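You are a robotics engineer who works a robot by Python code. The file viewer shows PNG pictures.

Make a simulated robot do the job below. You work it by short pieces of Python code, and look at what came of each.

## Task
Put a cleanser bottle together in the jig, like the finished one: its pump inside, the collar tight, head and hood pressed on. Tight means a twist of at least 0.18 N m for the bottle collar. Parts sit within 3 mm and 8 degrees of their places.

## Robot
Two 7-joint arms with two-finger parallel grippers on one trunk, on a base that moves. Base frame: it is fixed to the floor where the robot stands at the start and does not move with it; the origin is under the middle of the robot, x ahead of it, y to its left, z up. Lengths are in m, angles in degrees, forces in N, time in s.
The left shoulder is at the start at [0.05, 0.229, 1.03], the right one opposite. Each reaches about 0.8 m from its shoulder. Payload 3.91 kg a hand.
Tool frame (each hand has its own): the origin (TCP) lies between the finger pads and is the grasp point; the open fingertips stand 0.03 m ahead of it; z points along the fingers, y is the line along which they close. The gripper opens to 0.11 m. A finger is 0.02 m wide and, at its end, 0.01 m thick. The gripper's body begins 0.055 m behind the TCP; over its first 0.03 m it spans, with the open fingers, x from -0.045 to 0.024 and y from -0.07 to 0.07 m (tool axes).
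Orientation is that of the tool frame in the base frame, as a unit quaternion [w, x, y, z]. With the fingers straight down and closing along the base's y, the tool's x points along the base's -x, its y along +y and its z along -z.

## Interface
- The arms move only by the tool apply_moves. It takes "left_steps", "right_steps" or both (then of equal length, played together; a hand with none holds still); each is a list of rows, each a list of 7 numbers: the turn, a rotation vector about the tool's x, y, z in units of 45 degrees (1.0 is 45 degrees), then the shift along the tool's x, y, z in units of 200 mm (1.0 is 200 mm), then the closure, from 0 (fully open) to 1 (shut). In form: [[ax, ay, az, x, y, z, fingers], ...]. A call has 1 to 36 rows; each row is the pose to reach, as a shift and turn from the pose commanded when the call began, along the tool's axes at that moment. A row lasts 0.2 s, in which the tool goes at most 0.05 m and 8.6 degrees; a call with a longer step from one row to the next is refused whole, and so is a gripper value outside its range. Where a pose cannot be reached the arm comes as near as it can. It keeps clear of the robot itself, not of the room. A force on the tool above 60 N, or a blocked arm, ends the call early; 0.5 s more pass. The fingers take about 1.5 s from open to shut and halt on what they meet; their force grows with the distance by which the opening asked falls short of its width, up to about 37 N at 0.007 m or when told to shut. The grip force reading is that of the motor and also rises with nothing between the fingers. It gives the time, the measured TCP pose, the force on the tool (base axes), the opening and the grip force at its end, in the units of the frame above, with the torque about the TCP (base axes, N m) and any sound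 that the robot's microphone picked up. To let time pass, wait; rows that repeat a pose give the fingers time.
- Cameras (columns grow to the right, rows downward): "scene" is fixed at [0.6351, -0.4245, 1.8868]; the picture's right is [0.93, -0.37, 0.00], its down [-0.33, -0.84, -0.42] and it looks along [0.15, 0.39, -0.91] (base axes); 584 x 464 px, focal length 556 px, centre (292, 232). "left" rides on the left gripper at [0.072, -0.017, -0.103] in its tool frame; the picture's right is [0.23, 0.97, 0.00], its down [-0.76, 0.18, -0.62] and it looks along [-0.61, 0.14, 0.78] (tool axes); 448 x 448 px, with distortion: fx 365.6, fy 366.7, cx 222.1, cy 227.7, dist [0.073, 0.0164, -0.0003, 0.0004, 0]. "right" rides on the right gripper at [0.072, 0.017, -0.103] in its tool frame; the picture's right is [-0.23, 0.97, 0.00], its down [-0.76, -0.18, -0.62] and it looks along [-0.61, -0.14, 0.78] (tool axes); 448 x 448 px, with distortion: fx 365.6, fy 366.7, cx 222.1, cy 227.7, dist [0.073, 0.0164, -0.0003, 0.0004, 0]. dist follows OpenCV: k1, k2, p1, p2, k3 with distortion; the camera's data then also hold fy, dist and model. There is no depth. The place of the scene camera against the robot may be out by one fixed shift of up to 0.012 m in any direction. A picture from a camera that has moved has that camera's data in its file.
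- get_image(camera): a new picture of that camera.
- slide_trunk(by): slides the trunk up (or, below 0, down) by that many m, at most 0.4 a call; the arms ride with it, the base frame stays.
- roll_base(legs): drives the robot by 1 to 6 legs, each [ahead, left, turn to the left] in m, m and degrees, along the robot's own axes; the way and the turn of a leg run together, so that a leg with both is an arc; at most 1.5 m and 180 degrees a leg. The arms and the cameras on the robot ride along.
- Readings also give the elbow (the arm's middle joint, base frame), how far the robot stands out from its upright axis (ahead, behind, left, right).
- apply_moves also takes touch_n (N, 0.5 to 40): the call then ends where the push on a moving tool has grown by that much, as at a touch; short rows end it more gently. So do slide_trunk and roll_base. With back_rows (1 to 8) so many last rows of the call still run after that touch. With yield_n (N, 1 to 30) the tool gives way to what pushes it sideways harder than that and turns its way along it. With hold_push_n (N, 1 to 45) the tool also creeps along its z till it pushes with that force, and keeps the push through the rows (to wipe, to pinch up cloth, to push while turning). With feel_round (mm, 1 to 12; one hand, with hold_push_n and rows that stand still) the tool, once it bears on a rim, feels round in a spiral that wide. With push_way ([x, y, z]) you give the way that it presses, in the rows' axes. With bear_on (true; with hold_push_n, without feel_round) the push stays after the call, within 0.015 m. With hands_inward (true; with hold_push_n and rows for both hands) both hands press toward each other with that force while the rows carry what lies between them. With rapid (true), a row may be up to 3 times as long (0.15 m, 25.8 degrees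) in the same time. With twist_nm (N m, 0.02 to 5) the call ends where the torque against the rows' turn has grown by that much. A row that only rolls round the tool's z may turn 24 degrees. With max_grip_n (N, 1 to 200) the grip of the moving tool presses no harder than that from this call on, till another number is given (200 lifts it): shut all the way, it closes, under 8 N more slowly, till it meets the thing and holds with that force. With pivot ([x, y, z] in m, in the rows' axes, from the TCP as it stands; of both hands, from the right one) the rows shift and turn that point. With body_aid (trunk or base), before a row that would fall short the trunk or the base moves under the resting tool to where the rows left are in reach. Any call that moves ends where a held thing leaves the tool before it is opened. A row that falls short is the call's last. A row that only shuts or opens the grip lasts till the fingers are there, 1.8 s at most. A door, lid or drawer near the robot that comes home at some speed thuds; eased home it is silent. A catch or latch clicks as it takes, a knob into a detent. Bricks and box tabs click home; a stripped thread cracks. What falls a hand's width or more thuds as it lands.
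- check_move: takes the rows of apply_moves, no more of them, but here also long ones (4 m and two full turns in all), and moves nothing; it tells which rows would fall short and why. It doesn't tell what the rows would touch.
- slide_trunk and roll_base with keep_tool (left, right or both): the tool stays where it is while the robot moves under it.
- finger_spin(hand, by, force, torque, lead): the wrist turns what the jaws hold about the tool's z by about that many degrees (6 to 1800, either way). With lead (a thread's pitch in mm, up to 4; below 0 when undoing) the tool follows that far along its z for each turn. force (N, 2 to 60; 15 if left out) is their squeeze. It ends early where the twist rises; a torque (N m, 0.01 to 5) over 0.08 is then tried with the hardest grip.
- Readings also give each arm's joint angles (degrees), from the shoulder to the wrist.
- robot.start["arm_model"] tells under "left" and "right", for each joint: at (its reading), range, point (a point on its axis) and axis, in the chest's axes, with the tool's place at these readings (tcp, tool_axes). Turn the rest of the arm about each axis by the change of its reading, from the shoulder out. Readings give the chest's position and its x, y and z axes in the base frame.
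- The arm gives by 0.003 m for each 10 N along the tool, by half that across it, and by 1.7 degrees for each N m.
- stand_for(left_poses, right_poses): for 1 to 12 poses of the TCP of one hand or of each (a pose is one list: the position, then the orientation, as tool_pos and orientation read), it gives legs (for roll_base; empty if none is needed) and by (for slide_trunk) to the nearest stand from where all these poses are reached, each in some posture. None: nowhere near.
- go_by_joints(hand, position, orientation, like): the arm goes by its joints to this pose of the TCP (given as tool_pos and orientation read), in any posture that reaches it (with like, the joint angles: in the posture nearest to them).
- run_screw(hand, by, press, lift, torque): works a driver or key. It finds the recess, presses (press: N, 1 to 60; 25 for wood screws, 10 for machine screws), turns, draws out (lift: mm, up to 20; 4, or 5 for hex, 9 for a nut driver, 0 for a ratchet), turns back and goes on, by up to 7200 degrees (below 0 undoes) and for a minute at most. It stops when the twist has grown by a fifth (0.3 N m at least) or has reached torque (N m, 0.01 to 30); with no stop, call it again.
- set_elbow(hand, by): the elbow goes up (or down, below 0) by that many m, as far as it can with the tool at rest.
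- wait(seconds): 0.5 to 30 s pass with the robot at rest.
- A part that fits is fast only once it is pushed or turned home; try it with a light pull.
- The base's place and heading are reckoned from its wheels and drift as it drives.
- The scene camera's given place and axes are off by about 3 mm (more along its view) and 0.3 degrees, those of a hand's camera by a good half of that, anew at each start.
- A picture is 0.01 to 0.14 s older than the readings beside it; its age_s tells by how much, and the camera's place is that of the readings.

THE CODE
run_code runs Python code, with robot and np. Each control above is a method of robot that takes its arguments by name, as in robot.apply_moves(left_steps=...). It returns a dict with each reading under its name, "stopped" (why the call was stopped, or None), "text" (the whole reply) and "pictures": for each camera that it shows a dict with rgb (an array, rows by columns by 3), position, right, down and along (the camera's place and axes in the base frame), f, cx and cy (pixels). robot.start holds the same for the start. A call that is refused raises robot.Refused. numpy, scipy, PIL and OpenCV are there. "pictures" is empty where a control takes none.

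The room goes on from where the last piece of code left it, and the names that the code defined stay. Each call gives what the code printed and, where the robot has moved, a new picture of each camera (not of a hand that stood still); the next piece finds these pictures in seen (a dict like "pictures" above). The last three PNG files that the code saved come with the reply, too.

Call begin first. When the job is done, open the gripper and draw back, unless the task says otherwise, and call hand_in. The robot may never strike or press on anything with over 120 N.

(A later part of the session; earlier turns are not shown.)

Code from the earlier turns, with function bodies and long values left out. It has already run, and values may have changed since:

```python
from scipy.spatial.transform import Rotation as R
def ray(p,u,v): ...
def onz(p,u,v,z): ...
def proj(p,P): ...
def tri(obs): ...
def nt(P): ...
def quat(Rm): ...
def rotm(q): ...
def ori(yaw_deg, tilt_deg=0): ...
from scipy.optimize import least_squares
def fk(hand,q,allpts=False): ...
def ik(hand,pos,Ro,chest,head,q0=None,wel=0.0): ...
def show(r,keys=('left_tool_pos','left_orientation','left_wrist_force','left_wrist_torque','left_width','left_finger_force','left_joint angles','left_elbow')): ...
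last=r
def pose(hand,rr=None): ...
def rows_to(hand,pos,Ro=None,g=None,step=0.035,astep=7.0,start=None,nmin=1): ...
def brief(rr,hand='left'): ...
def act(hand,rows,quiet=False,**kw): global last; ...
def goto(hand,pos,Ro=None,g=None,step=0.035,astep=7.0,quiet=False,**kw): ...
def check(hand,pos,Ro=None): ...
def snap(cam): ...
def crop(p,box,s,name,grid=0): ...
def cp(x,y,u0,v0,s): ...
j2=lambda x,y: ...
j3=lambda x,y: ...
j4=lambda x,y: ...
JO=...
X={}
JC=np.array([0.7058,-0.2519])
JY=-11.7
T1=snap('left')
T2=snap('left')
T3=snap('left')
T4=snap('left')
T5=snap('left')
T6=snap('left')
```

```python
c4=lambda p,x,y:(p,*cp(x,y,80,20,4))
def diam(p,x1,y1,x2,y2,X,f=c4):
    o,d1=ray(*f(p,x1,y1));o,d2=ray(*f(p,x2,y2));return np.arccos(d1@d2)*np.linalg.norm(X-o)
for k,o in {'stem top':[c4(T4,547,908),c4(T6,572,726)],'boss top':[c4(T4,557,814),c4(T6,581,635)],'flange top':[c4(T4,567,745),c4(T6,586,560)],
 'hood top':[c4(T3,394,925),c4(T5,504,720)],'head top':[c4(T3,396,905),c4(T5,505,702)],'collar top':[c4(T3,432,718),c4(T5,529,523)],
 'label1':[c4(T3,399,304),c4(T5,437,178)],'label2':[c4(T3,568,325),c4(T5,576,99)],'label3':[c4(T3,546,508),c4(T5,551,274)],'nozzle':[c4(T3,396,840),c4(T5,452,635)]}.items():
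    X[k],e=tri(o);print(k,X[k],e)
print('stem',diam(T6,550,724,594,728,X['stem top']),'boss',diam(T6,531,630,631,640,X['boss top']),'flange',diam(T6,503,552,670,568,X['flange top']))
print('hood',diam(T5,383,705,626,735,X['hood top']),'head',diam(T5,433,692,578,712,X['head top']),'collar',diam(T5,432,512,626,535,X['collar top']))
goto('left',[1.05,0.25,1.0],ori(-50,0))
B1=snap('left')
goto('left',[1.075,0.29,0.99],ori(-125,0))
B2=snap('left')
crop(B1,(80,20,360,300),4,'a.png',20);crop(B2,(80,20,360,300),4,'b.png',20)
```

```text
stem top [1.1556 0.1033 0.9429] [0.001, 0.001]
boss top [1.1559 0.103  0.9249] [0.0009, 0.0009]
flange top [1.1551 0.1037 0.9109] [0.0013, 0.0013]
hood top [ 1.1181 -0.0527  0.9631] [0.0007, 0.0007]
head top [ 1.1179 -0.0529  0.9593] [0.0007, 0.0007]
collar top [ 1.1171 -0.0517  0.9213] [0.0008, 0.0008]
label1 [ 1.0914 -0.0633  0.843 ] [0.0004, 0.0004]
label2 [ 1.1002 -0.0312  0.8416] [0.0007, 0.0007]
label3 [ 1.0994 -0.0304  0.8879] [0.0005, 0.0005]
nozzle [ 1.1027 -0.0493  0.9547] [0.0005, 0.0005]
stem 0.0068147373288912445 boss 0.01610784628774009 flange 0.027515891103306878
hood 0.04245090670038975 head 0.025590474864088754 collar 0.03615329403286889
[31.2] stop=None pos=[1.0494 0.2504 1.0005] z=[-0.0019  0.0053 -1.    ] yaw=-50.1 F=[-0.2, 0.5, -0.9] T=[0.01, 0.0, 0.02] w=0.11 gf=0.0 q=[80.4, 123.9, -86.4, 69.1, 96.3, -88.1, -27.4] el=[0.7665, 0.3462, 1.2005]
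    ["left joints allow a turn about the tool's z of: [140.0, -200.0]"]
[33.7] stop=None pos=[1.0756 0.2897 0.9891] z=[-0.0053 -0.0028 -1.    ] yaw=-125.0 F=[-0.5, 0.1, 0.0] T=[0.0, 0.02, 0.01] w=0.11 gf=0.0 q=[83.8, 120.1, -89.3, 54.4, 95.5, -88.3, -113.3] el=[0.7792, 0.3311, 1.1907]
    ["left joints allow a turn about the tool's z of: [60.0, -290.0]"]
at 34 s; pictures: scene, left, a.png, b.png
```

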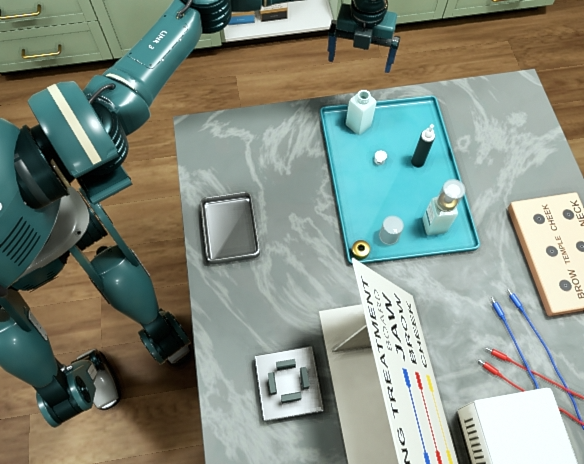

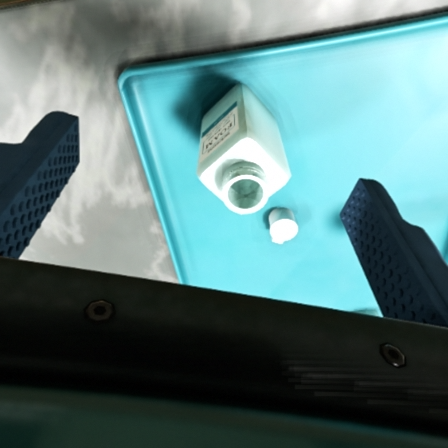

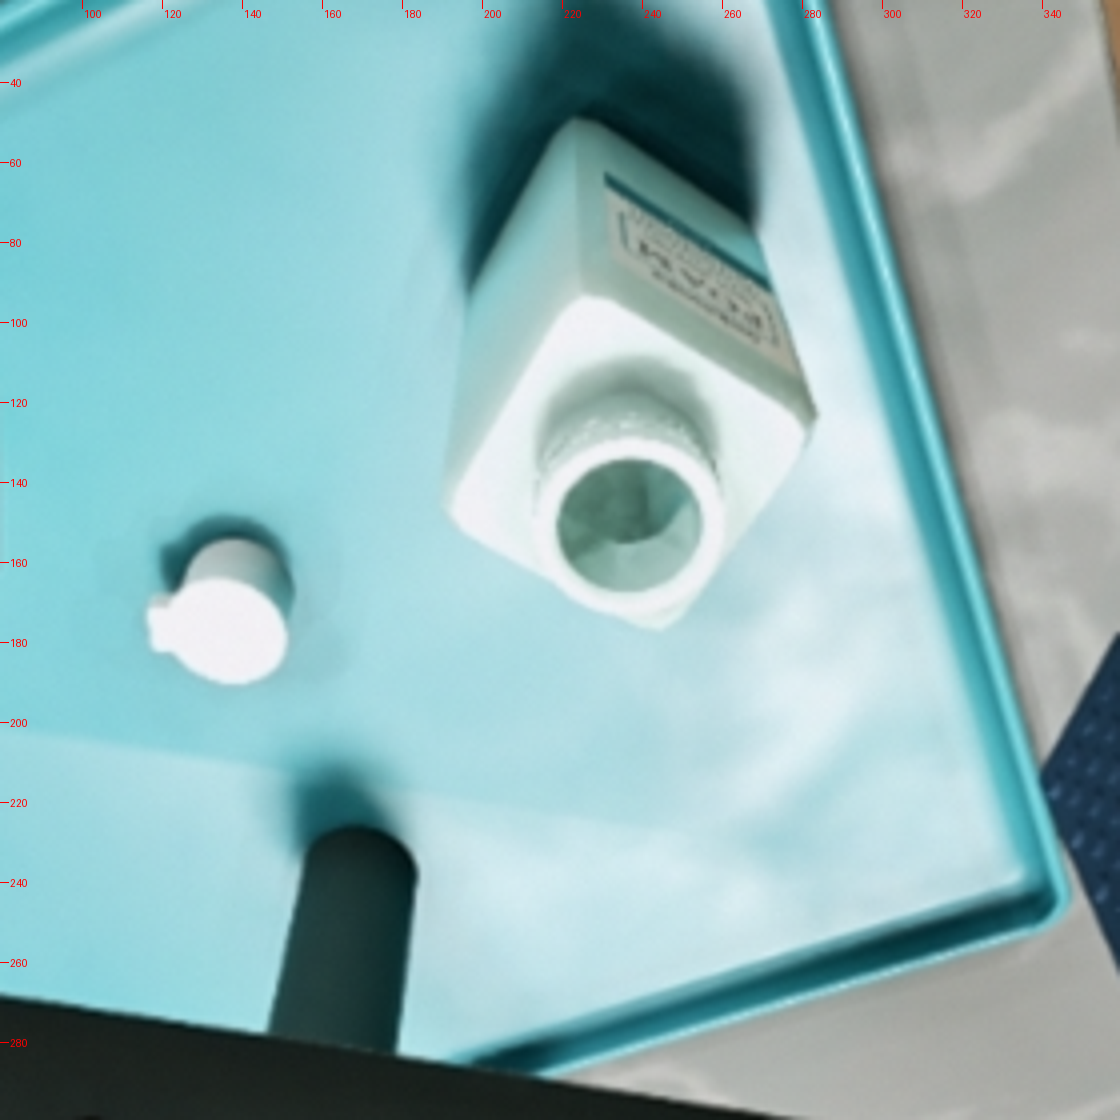

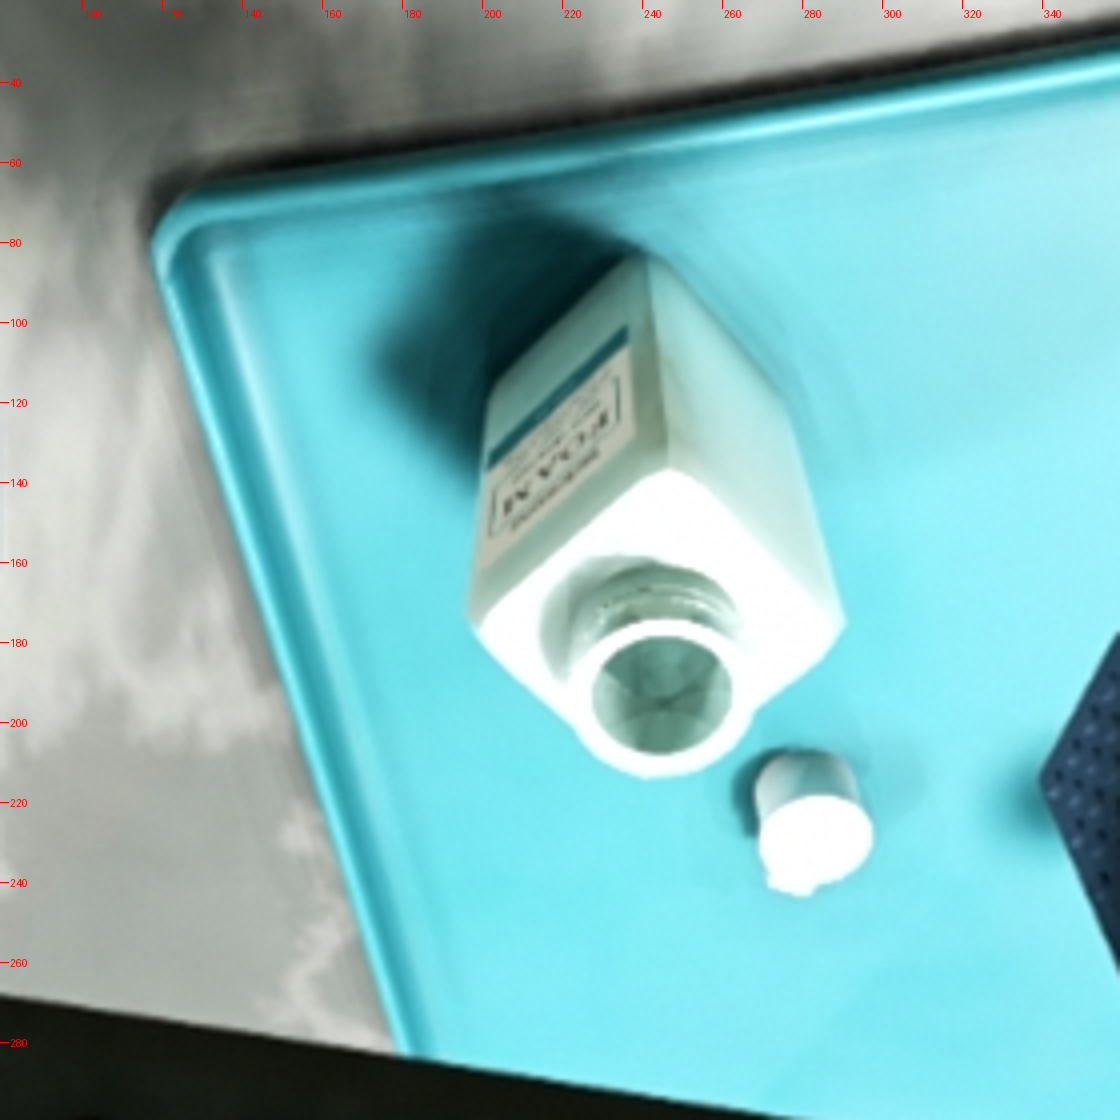

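```python
c3=lambda p,x,y:(p,*cp(x,y,0,0,3))
OB={'neck':[c4(B1,630,525),c4(B2,662,695),c3(T1,819,797)],
'head':[c4(B1,226,631),c4(B2,816,838),c3(T1,478,627),c3(T2,874,624)],
'lab1':[c4(B1,604,172),c4(B2,489,452)],'lab2':[c4(B1,765,272),c4(B2,628,324)],
'sh1':[c4(B1,588,292),c4(B2,472,622),c3(T1,857,688)],'sh2':[c4(B1,812,420),c4(B2,668,466)],'sh3':[c4(B1,660,629),c4(B2,845,624)],'sh4':[c4(B1,446,510),c3(T1,721,718)],
'hnoz':[c4(B1,149,623),c4(B2,789,890)]}
for k,o in OB.items():
    X[k],e=tri(o);print(k,X[k],e)
print('neck in',diam(B1,556,523,704,528,X['neck']),'out',diam(B1,536,520,724,528,X['neck']))
d=X['lab2']-X['lab1'];print(np.degrees(np.arctan2(d[1],d[0])))
z=0.896
for p,a,b in [(B1,(605,297),(800,409)),(B1,(568,308),(450,492)),(B2,(485,618),(655,471)),(B2,(688,474),(838,612))]:
    A=onz(*c4(p,*a),z);B=onz(*c4(p,*b),z);d=B-A;print(A,B,np.degrees(np.arctan2(d[1],d[0])))
```

```text
neck [1.0728 0.2441 0.9121] [0.0004, 0.001, 0.0007]
head [1.0771 0.1366 0.825 ] [0.0006, 0.0011, 0.0008, 0.0002]
lab1 [1.0481 0.2596 0.8402] [0.0011, 0.0011]
lab2 [1.0793 0.2717 0.838 ] [0.0004, 0.0004]
sh1 [1.0474 0.2554 0.8946] [0.0006, 0.0025, 0.0019]
sh2 [1.0832 0.2704 0.894 ] [0.0001, 0.0001]
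sh3 [1.1003 0.2315 0.8893] [0.0009, 0.0009]
sh4 [1.0619 0.2168 0.8919] [0.0001, 0.0001]
hnoz [1.066  0.1232 0.8235] [0.0, 0.0]
neck in 0.021165411931615294 out 0.026874295762141256
21.231493258565553
[1.0495 0.2568 0.896 ] [1.0798 0.27   0.896 ] 23.64652761536844
[1.0476 0.2518 0.896 ] [1.0586 0.2208 0.896 ] -70.48459896922088
[1.0488 0.2583 0.896 ] [1.0814 0.2713 0.896 ] 21.744203789103683
[1.0856 0.2691 0.896 ] [1.0997 0.2391 0.896 ] -64.96487794458241
at 34 s; pictures: none, as the robot has not moved
```

```python
def jl(P):
    c,s=np.cos(np.radians(JY)),np.sin(np.radians(JY));d=P[:2]-JC;return np.array([c*d[0]+s*d[1],-s*d[0]+c*d[1],P[2]])
for o in [j4(463,619),j4(657,697),j2(577,714),j2(362,436),j3(297,632),j4(530,372),j4(710,683)]:
    print(jl(onz(*o,0.8265)))
print('plate bottom',tri([j2(953,258),j3(905,455)]))
print('bottle bottom',tri([c4(B1,577,117),c3(T1,826,519)]),tri([c4(B1,752,226),c4(B2,645,252)]))
print('sample bottom',tri([c4(T3,600,209),c4(T6,115,391)]))
BC=np.array([1.073,0.2438])
goto('left',[*BC,0.97],ori(-68))
B3=snap('left');crop(B3,(80,20,360,300),4,'a.png',20)
```

```text
[-0.0179 -0.0238  0.8265]
[ 0.0174 -0.0241  0.8265]
[0.0242 0.0175 0.8265]
[-0.0172 -0.024   0.8265]
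[-0.0173 -0.0249  0.8265]
[-0.0241  0.0179  0.8265]
[ 0.0242 -0.0179  0.8265]
plate bottom (array([ 0.6646, -0.1845,  0.8077]), [0.0001, 0.0001])
bottle bottom (array([1.0459, 0.2552, 0.8062]), [0.0004, 0.0004]) (array([1.083 , 0.2707, 0.8007]), [0.0001, 0.0001])
sample bottom (array([ 1.1026, -0.0284,  0.806 ]), [0.0012, 0.0012])
[36.0] stop=None pos=[1.0726 0.2439 0.9698] z=[ 0.0044 -0.0006 -1.    ] yaw=-68.0 F=[0.7, 0.3, -0.1] T=[-0.04, -0.02, 0.0] w=0.11 gf=0.0 q=[83.2, 118.6, -92.3, 61.2, 96.7, -84.2, -48.3] el=[0.7809, 0.3251, 1.1852]
    ["left joints allow a turn about the tool's z of: [120.0, -220.0]"]
at 36 s; pictures: scene, left, a.png
```

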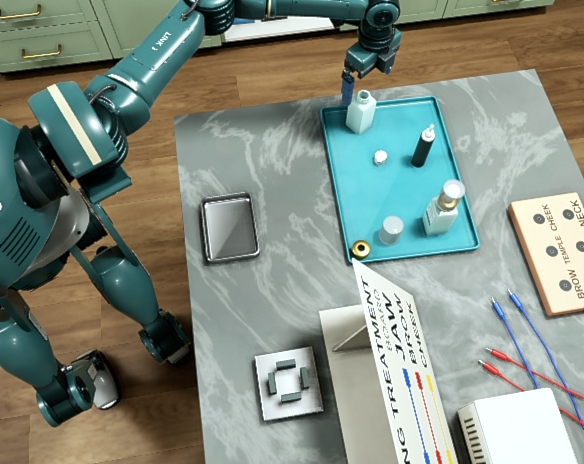

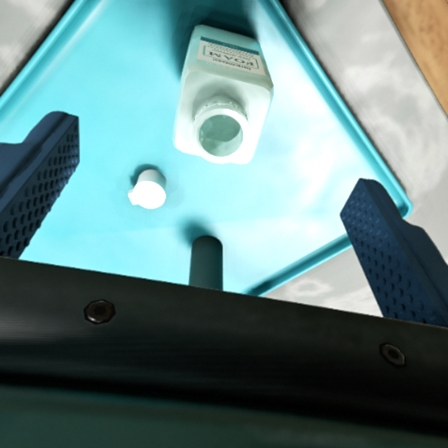

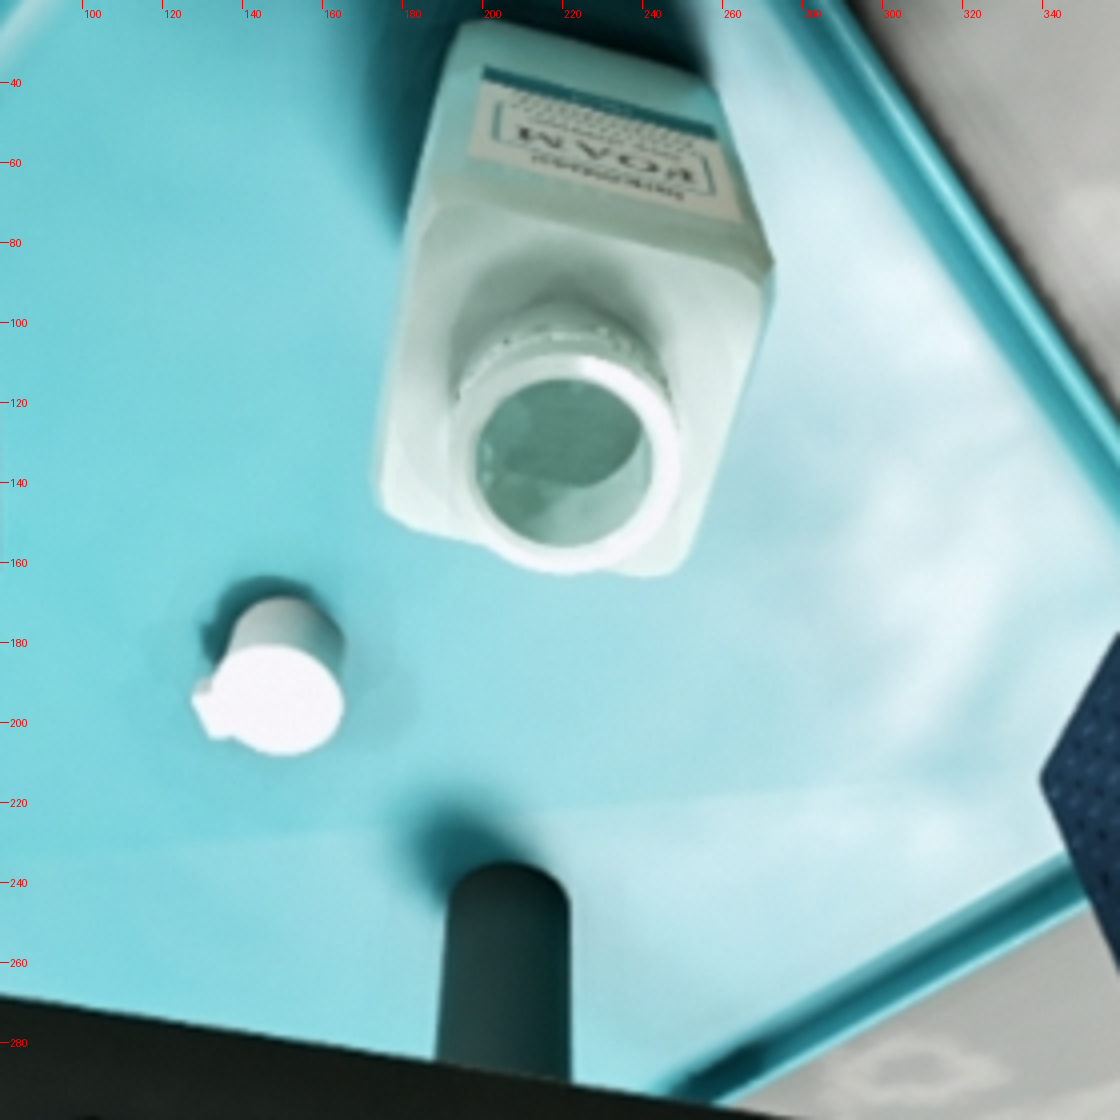

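```python
OB['neck'].append(c4(B3,563,463));OB['head'].append(c4(B3,274,699))
OB['lab1'].append(c4(B3,484,66));OB['lab2'].append(c4(B3,713,126))
ALL={**JO,**{k:OB[k] for k in('neck','head','lab1','lab2')},
'stem':[c4(T4,547,908),c4(T6,572,726)],'l1':[c4(T3,399,304),c4(T5,437,178)],'l2':[c4(T3,568,325),c4(T5,576,99)],'l3':[c4(T3,546,508),c4(T5,551,274)],'nz':[c4(T3,396,840),c4(T5,452,635)],
'jaw':[c4(T3,22,858),c4(T5,506,811)],'temple':[c4(T3,184,796),c4(T5,673,768),c4(T6,415,957)],'cheek':[c4(T5,868,716),c4(T6,560,911)],'chin':[c4(T3,218,878),c4(T5,763,843),c4(T6,527,1014)]}
ALL.pop('jaw')
def corr(p,c):
    q=dict(p);M=np.c_[p['right'],p['down'],p['along']]
    q['position']=np.array(p['position'])+M@c[:3]
    M=M@R.from_rotvec(c[3:6]).as_matrix();q['right'],q['down'],q['along']=M.T
    return q
def res(c,prior=True):
    out=[]
    for k,o in ALL.items():
        oo=[(corr(p,c),u,v) for p,u,v in o];Xk,_=tri(oo)
        for p,u,v in oo: out+=list(proj(p,Xk)[0]-[u,v])
    return np.r_[out,c[:3]/0.0015,c[3:]/np.radians(0.2)] if prior else np.array(out)
print(np.sqrt(np.mean(res(np.zeros(6),False)**2)))
s=least_squares(res,np.zeros(6),x_scale=1e-3,diff_step=None,loss='soft_l1');CL=s.x
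print(CL[:3],np.degrees(CL[3:]),np.sqrt(np.mean(res(CL,False)**2)))
print('sd',np.sqrt(np.diag(np.linalg.inv(s.jac.T@s.jac))))
for k,o in ALL.items(): print(k,tri(o),tri([(corr(p,CL),u,v) for p,u,v in o]))
```

```text
0.8195010435511569
[ 0.0006 -0.      0.0003] [ 0.0284  0.0865 -0.3115] 0.6522153370188837
sd [0.0007 0.0011 0.0012 0.0029 0.0028 0.0034]
-N-T (array([ 0.6678, -0.262 ,  0.854 ]), [0.0005, 0.0004, 0.0007]) (array([ 0.6682, -0.2615,  0.8537]), [0.0004, 0.0002, 0.0003])
-N+T (array([ 0.675 , -0.2277,  0.8535]), [0.0005, 0.0004, 0.0007]) (array([ 0.6753, -0.2271,  0.8533]), [0.0005, 0.0003, 0.0004])
-T-N (array([ 0.6814, -0.2827,  0.854 ]), [0.0006, 0.0003, 0.0007]) (array([ 0.682 , -0.2821,  0.8537]), [0.0005, 0.0002, 0.0004])
-T+N (array([ 0.716 , -0.2898,  0.8543]), [0.0003, 0.0003]) (array([ 0.7167, -0.2892,  0.854 ]), [0.0001, 0.0001])
+T-N (array([ 0.6961, -0.2142,  0.853 ]), [0.0006, 0.0004, 0.0007]) (array([ 0.6962, -0.2135,  0.8527]), [0.0006, 0.0003, 0.0004])
+T+N (array([ 0.7303, -0.2209,  0.854 ]), [0.0003, 0.0003]) (array([ 0.7304, -0.2202,  0.8539]), [0.0001, 0.0001])
+N-T (array([ 0.7362, -0.2763,  0.8544]), [0.0004, 0.0004]) (array([ 0.7368, -0.2755,  0.8542]), [0.0, 0.0])
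+N+T (array([ 0.7437, -0.2414,  0.8544]), [0.0004, 0.0004]) (array([ 0.744 , -0.2406,  0.8543]), [0.0001, 0.0001])
plate-N-T (array([ 0.6413, -0.2982,  0.8263]), [0.0005, 0.0006, 0.0008]) (array([ 0.6419, -0.2979,  0.826 ]), [0.0004, 0.0001, 0.0005])
plate+N+T (array([ 0.7702, -0.2049,  0.8267]), [0.0, 0.0]) (array([ 0.7701, -0.2041,  0.8266]), [0.0004, 0.0004])
plate+N-T (array([ 0.7468, -0.3206,  0.8257]), [0.0001, 0.0001]) (array([ 0.7476, -0.3198,  0.8255]), [0.0001, 0.0001])
plate-N+T (array([ 0.6658, -0.1836,  0.8242]), [0.0006, 0.0006]) (array([ 0.6656, -0.1829,  0.8238]), [0.0005, 0.0005])
foot-N+T (array([ 0.675 , -0.2278,  0.8271]), [0.0005, 0.0006, 0.0007]) (array([ 0.6752, -0.2273,  0.8268]), [0.0004, 0.0001, 0.0003])
neck (array([1.0722, 0.2442, 0.9121]), [0.0007, 0.0008, 0.0012, 0.0014]) (array([1.0726, 0.2448, 0.9119]), [0.0006, 0.0005, 0.0004, 0.0013])
head (array([1.0764, 0.1367, 0.8254]), [0.0006, 0.0012, 0.0012, 0.0005, 0.0019]) (array([1.0771, 0.1373, 0.8251]), [0.0009, 0.0011, 0.001, 0.0007, 0.0016])
lab1 (array([1.0476, 0.2595, 0.8397]), [0.0015, 0.0008, 0.001]) (array([1.048 , 0.2596, 0.8395]), [0.0012, 0.0005, 0.0011])
lab2 (array([1.0791, 0.2718, 0.8378]), [0.0007, 0.0002, 0.0006]) (array([1.0794, 0.272 , 0.8375]), [0.0004, 0.0002, 0.0007])
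stem (array([1.1556, 0.1033, 0.9429]), [0.001, 0.001]) (array([1.156 , 0.1042, 0.9427]), [0.0008, 0.0008])
l1 (array([ 1.0914, -0.0633,  0.843 ]), [0.0004, 0.0004]) (array([ 1.0916, -0.0629,  0.8432]), [0.0003, 0.0003])
l2 (array([ 1.1002, -0.0312,  0.8416]), [0.0007, 0.0007]) (array([ 1.1002, -0.0307,  0.8416]), [0.0005, 0.0005])
l3 (array([ 1.0994, -0.0304,  0.8879]), [0.0005, 0.0005]) (array([ 1.0996, -0.0299,  0.8878]), [0.0003, 0.0003])
nz (array([ 1.1027, -0.0493,  0.9547]), [0.0005, 0.0005]) (array([ 1.1031, -0.0485,  0.9546]), [0.0003, 0.0003])
temple (array([ 1.3018, -0.2027,  0.834 ]), [0.0016, 0.0007, 0.0023]) (array([ 1.3031, -0.2018,  0.8336]), [0.0017, 0.0004, 0.0021])
cheek (array([ 1.3181, -0.1299,  0.8326]), [0.0014, 0.0014]) (array([ 1.3196, -0.1296,  0.8314]), [0.001, 0.001])
chin (array([ 1.3658, -0.2166,  0.8337]), [0.0019, 0.0005, 0.0024]) (array([ 1.3671, -0.2154,  0.8332]), [0.0022, 0.0002, 0.0023])
at 36 s; pictures: none, as the robot has not moved
```

```python
JC=np.array([0.7062,-0.2512])
def snap(cam):
    p=robot.get_image(camera=cam)['pictures'][cam]
    return corr(p,CL) if cam=='left' else p
def overlay(p,box,s,name,curves,grid=20):
    from PIL import ImageDraw
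    im=crop(p,box,s,name,grid);dr=ImageDraw.Draw(im)
    for C,col in curves:
        uv=(proj(p,np.array(C))-box[:2]+0.5)*s
        if len(uv)==1:
            x,y=uv[0];dr.line([(x-5,y),(x+5,y)],fill=col);dr.line([(x,y-5),(x,y+5)],fill=col)
        else: dr.line([tuple(a) for a in uv],fill=col)
    im.save(name)
def circ(c,r,Rm=np.eye(3)):
    t=np.linspace(0,2*np.pi,49);return np.array(c)+np.c_[r*np.cos(t),r*np.sin(t),0*t]@Rm.T
def sq(c,h,yw):
    return np.array(c)+np.array([[h,h,0],[h,-h,0],[-h,-h,0],[-h,h,0],[h,h,0]])@R.from_euler('z',yw,degrees=True).as_matrix().T
BC=np.array([1.0728,0.2443])
goto('left',[*BC,0.93],ori(-68),g=0.25)
goto('left',[*BC,0.880],ori(-68),step=0.012,touch_n=6)
B4=snap('left')
overlay(B4,(60,20,400,320),3,'a.png',[(circ([*BC,0.912],0.0106),'red'),(sq([*BC,0.891],0.023,22),'red'),(sq([*BC,0.806],0.023,22),'blue'),([pose('left')[0]],'yellow')])
```

```text
[36.9] stop=None pos=[1.0719 0.2453 0.93  ] z=[ 0.0044 -0.0006 -1.    ] yaw=-68.0 F=[0.6, 0.5, -0.2] T=[0.02, -0.01, 0.02] w=0.0829 gf=0.0 q=[86.6, 117.8, -100.9, 60.5, 98.3, -78.5, -48.8] el=[0.7859, 0.323, 1.1762]
    ["left joints allow a turn about the tool's z of: [120.0, -220.0]"]
[39.3] stop=None pos=[1.0742 0.2423 0.8806] z=[-0.0033  0.0022 -1.    ] yaw=-68.0 F=[-0.5, 0.3, -0.2] T=[0.01, -0.02, -0.01] w=0.0829 gf=0.1 q=[92.1, 114.5, -113.5, 56.1, 101.7, -72.0, -50.7] el=[0.795, 0.3106, 1.1622]
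    ["left joints allow a turn about the tool's z of: [120.0, -220.0]"]
at 39 s; pictures: scene, left, a.png
```

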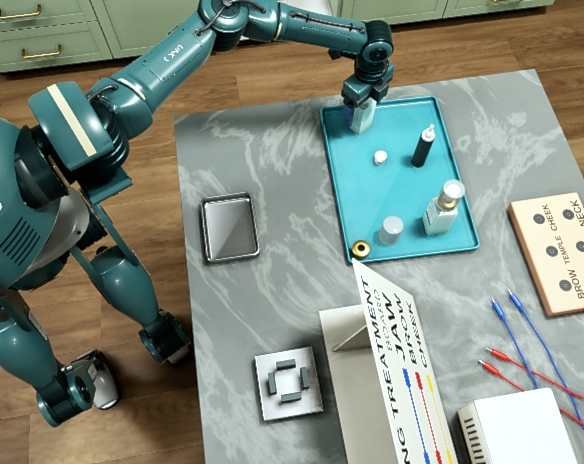

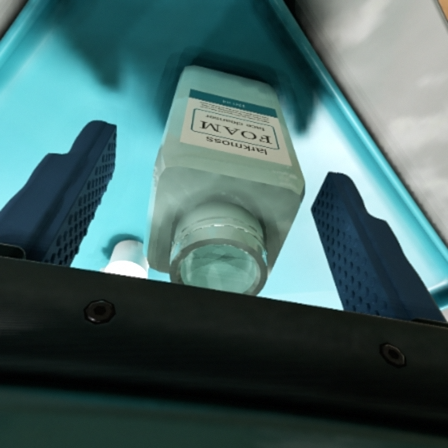

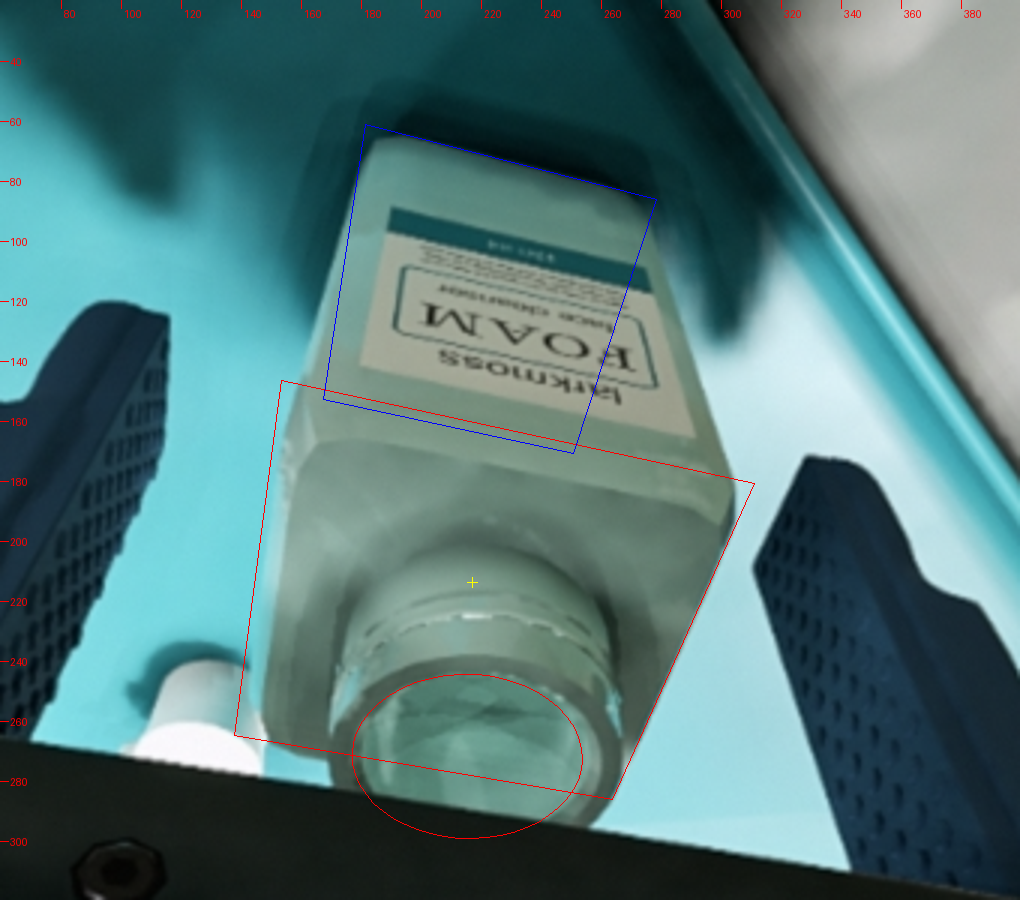

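```python
def fine(hand,pos,Ro=None,tol=0.0005,n=3,**kw):
    for i in range(n):
        p,Rm=pose(hand)
        if np.linalg.norm(p-np.array(pos))<tol:break
        goto(hand,pos,Ro,quiet=True,**kw)
    brief(last,hand)
def setgrip(hand,g,n=1,**kw):
    return act(hand,[[0,0,0,0,0,0,g]]*n,**kw)
fine('left',[1.0734,0.2440,0.880],ori(-68))
setgrip('left',1.0,max_grip_n=22)
setgrip('left',1.0,n=3)
B5=snap('left')
p,Rm=pose('left')
goto('left',p+[0,0,0.03],step=0.01)
B6=snap('left')
crop(B5,(60,20,400,320),3,'a.png',20);crop(B6,(60,20,400,320),3,'b.png',20)
```

```text
[39.7] stop=None pos=[1.073  0.2438 0.88  ] z=[-0.0022  0.0039 -1.    ] yaw=-68.0 F=[-0.4, 0.2, 0.9] T=[-0.01, -0.01, 0.02] w=0.0829 gf=0.2 q=[92.1, 114.6, -113.7, 56.2, 101.7, -71.8, -50.7] el=[0.7952, 0.3083, 1.16]
    ["left joints allow a turn about the tool's z of: [120.0, -220.0]"]
[41.6] stop=None pos=[1.0727 0.2449 0.8787] z=[ 0.0033 -0.0022 -1.    ] yaw=-68.0 F=[1.0, 0.2, -0.3] T=[0.0, 0.03, 0.0] w=0.0458 gf=21.7 q=[91.9, 115.2, -113.4, 57.0, 101.4, -71.3, -50.4] el=[0.7938, 0.3091, 1.1602]
    ["left joints allow a turn about the tool's z of: [120.0, -220.0]"]
[42.3] stop=None pos=[1.0727 0.245  0.8786] z=[ 0.0033 -0.0022 -1.    ] yaw=-68.0 F=[-1.0, 0.2, 0.0] T=[-0.05, -0.01, 0.0] w=0.0456 gf=21.9 q=[92.0, 115.2, -113.5, 57.0, 101.4, -71.3, -50.4] el=[0.7938, 0.3091, 1.1602]
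    ["left joints allow a turn about the tool's z of: [120.0, -220.0]"]
[43.5] stop=None pos=[1.0724 0.245  0.9093] z=[ 0.0033 -0.0022 -1.    ] yaw=-68.0 F=[-0.6, 0.3, 0.0] T=[0.01, 0.0, -0.01] w=0.0456 gf=22.0 q=[88.3, 116.7, -105.8, 58.9, 99.7, -75.5, -49.6] el=[0.7872, 0.3189, 1.1706]
    ["left joints allow a turn about the tool's z of: [120.0, -220.0]"]
at 43 s; pictures: scene, left, a.png, b.png
```

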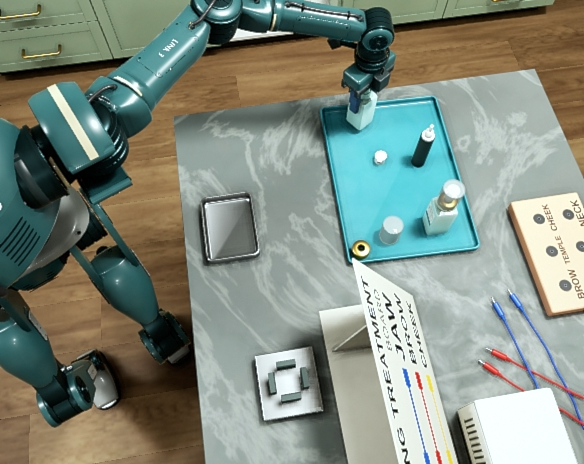

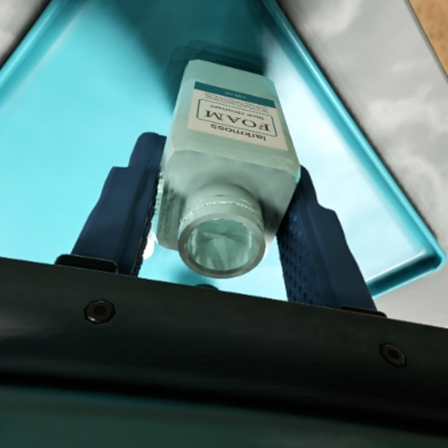

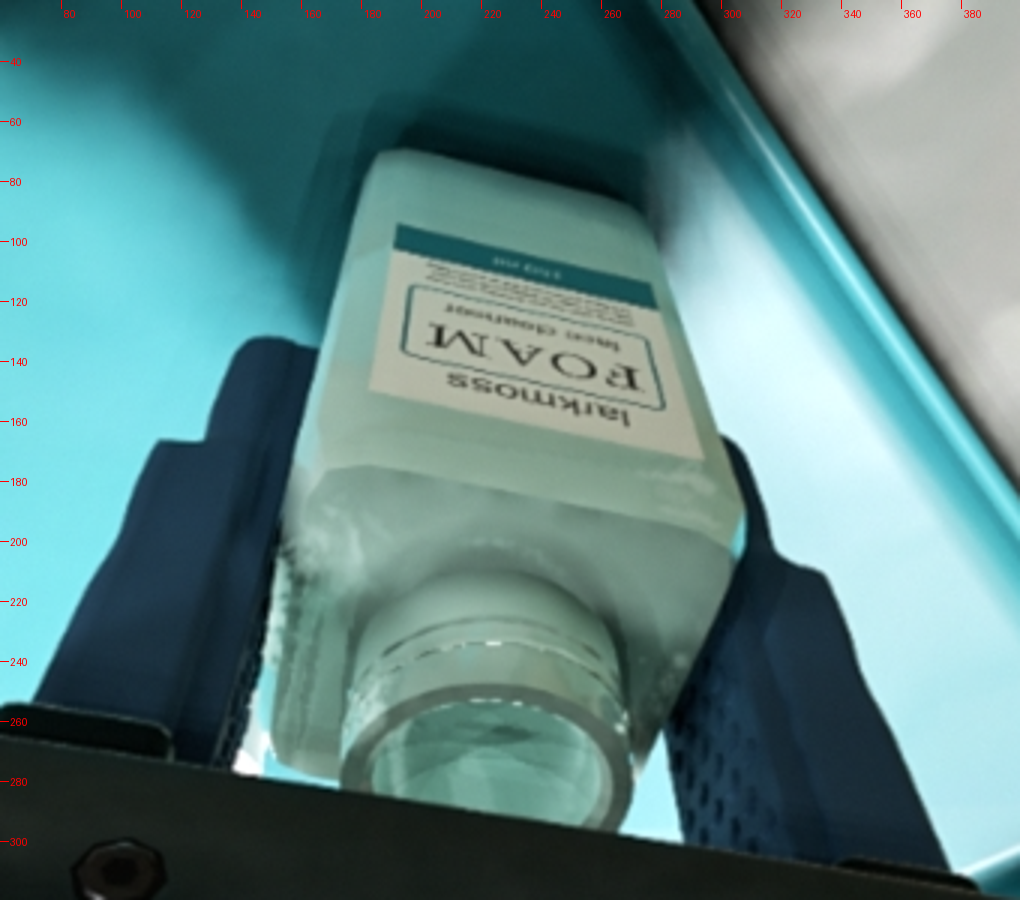

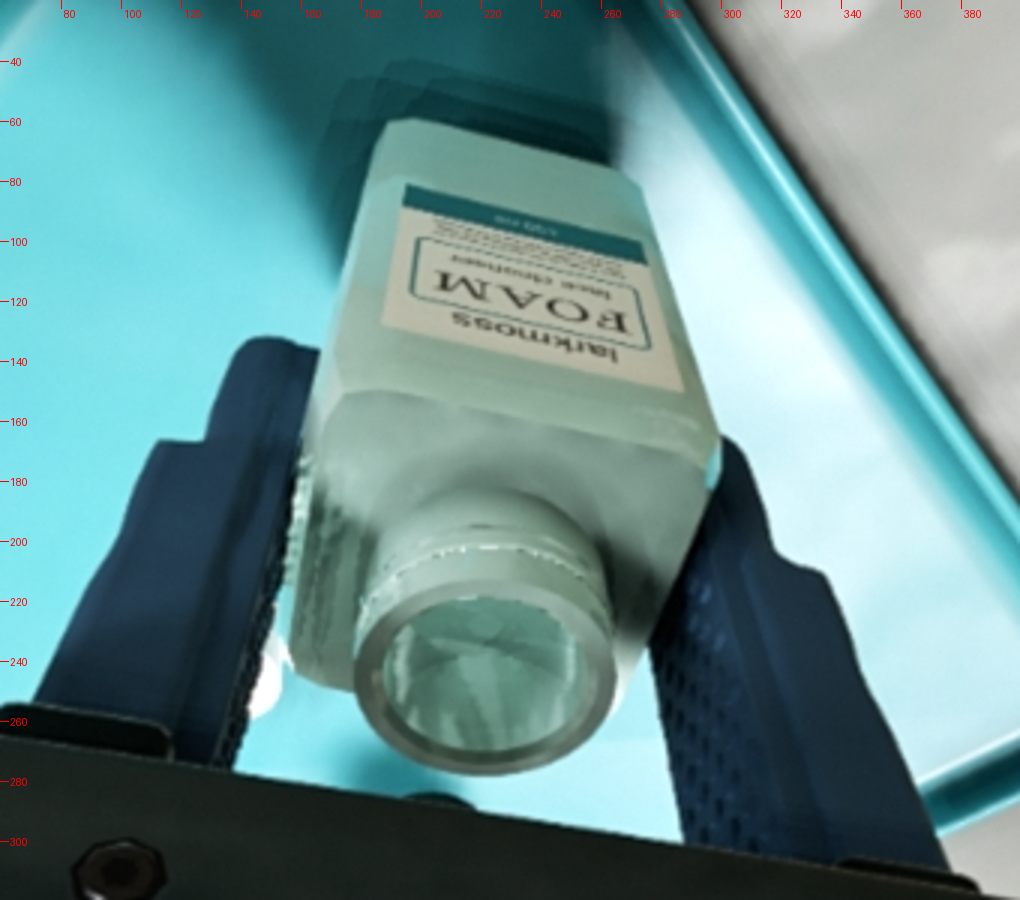

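```python
CAMT={}
def toolcam(p,rr,hand='left'):
    pos,Rm=pose(hand,rr);q=dict(p)
    q['position']=Rm.T@(np.array(p['position'])-pos)
    for k in('right','down','along'):q[k]=Rm.T@np.array(p[k])
    return q
LT=toolcam(B6,last);print({k:LT[k] for k in('position','right','down','along')})
def tl(p): 
    q=dict(LT);q['rgb']=p['rgb'];return q
f3=lambda p,x,y:(p,*cp(x,y,60,20,3))
def fitcircle(p,pts,r,c0,Rm=np.eye(3),freez=True):
    # centre of a circle (normal = Rm z) of radius r from edge pixels
    rays=[ray(p,u,v) for u,v in pts];n=Rm[:,2]
    def f(x):
        c=np.array(x) if freez else np.array([x[0],x[1],c0[2]])
        rr=r if (freez or r is not None) else x[2]
        return [np.linalg.norm(o+d*((c-o)@n)/(d@n)-c)-rr for o,d in rays]
    x0=list(c0) if freez else ([c0[0],c0[1]] if r is not None else [c0[0],c0[1],0.01])
    s=least_squares(f,x0,x_scale=1e-3);return s.x,np.abs(s.fun).max()
print('B5',fitcircle(LT,[f3(0,*a)[1:] for a in[(340,780),(490,684),(634,785),(385,715),(590,718)]],0.0135,[0,0,-0.03]))
print('B6',fitcircle(LT,[f3(0,*a)[1:] for a in[(354,675),(488,578),(617,682),(485,776)]],0.0135,[0,0,-0.03]))
last=robot.wait(seconds=2);brief(last)
B7=snap('left');crop(B7,(60,20,400,320),3,'a.png',20)
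print(B5['age_s'],B6['age_s'])
```

```text
{'position': array([ 0.0724, -0.0147, -0.1046]), 'right': array([ 0.2313,  0.973 , -0.0003]), 'down': array([-0.7621,  0.181 , -0.6215]), 'along': array([-0.6046,  0.144 ,  0.7834])}
B5 (array([-0.001 ,  0.0026, -0.0349]), np.float64(0.00020680791339422987))
B6 (array([-0.0007,  0.0025, -0.0198]), np.float64(1.528438316266041e-05))
[45.5] stop=None pos=[1.0726 0.2449 0.9091] z=[ 0.0033 -0.0022 -1.    ] yaw=-68.0 F=[0.2, 0.2, 0.2] T=[-0.02, 0.01, 0.0] w=0.0456 gf=21.6 q=[88.3, 116.6, -105.8, 58.9, 99.7, -75.4, -49.6] el=[0.7872, 0.3189, 1.1706]
0.035 0.022
at 45 s; pictures: scene, a.png
```

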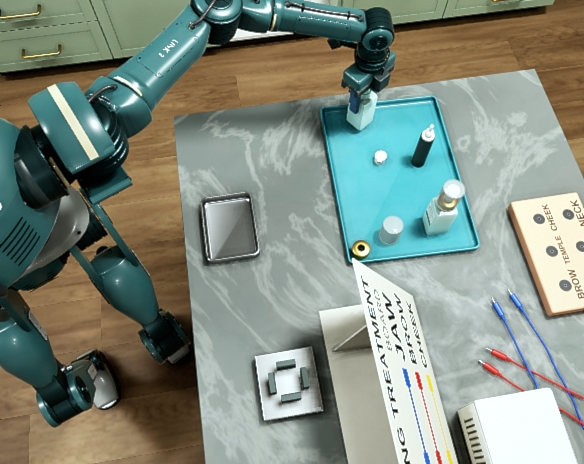

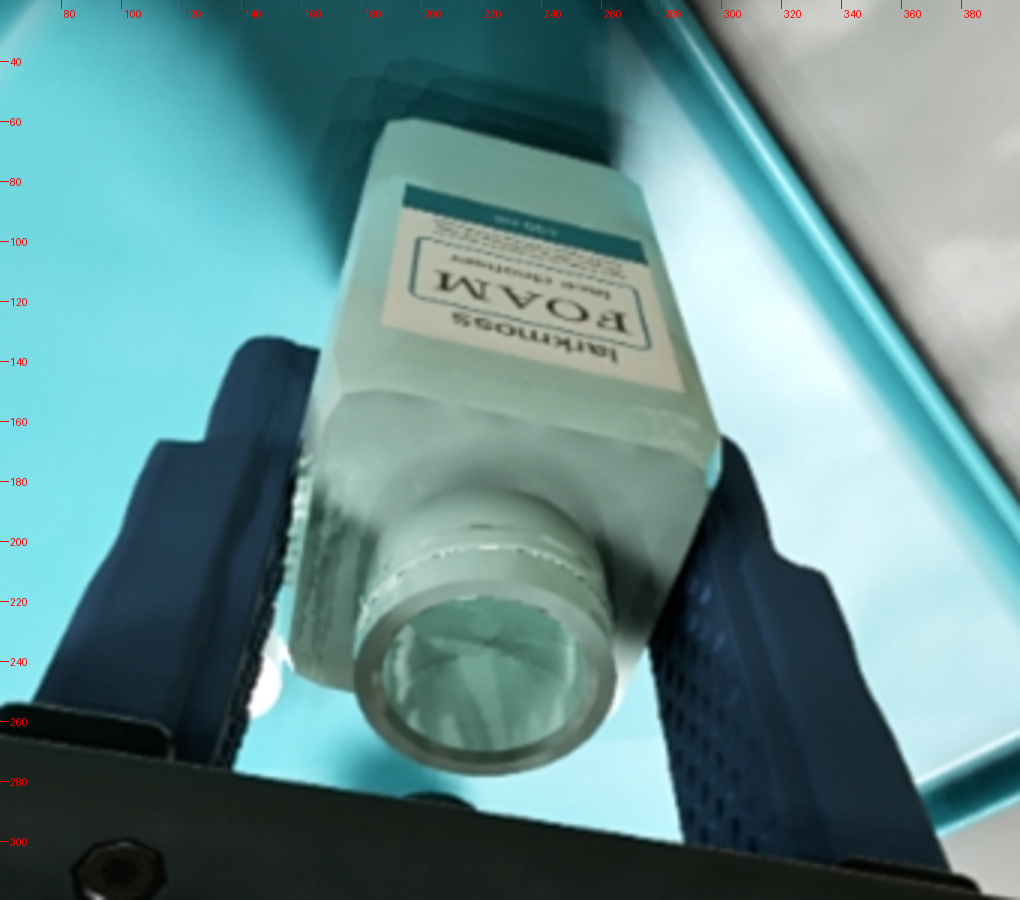

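```python
def tips(w):
    return [(np.array([[0.01,s*w/2,-0.01],[0.01,s*w/2,0.03],[-0.01,s*w/2,0.03],[-0.01,s*w/2,-0.01]]),'red') for s in(-1,1)]
overlay(tl(T1),(40,90,140,200),8,'a.png',tips(0.11),10)
overlay(tl(T1),(310,150,410,260),8,'b.png',tips(0.11),10)
overlay(tl(B4),(60,90,380,300),4,'c.png',tips(0.0829),10)
```

```text
at 45 s; pictures: a.png, b.png, c.png
```

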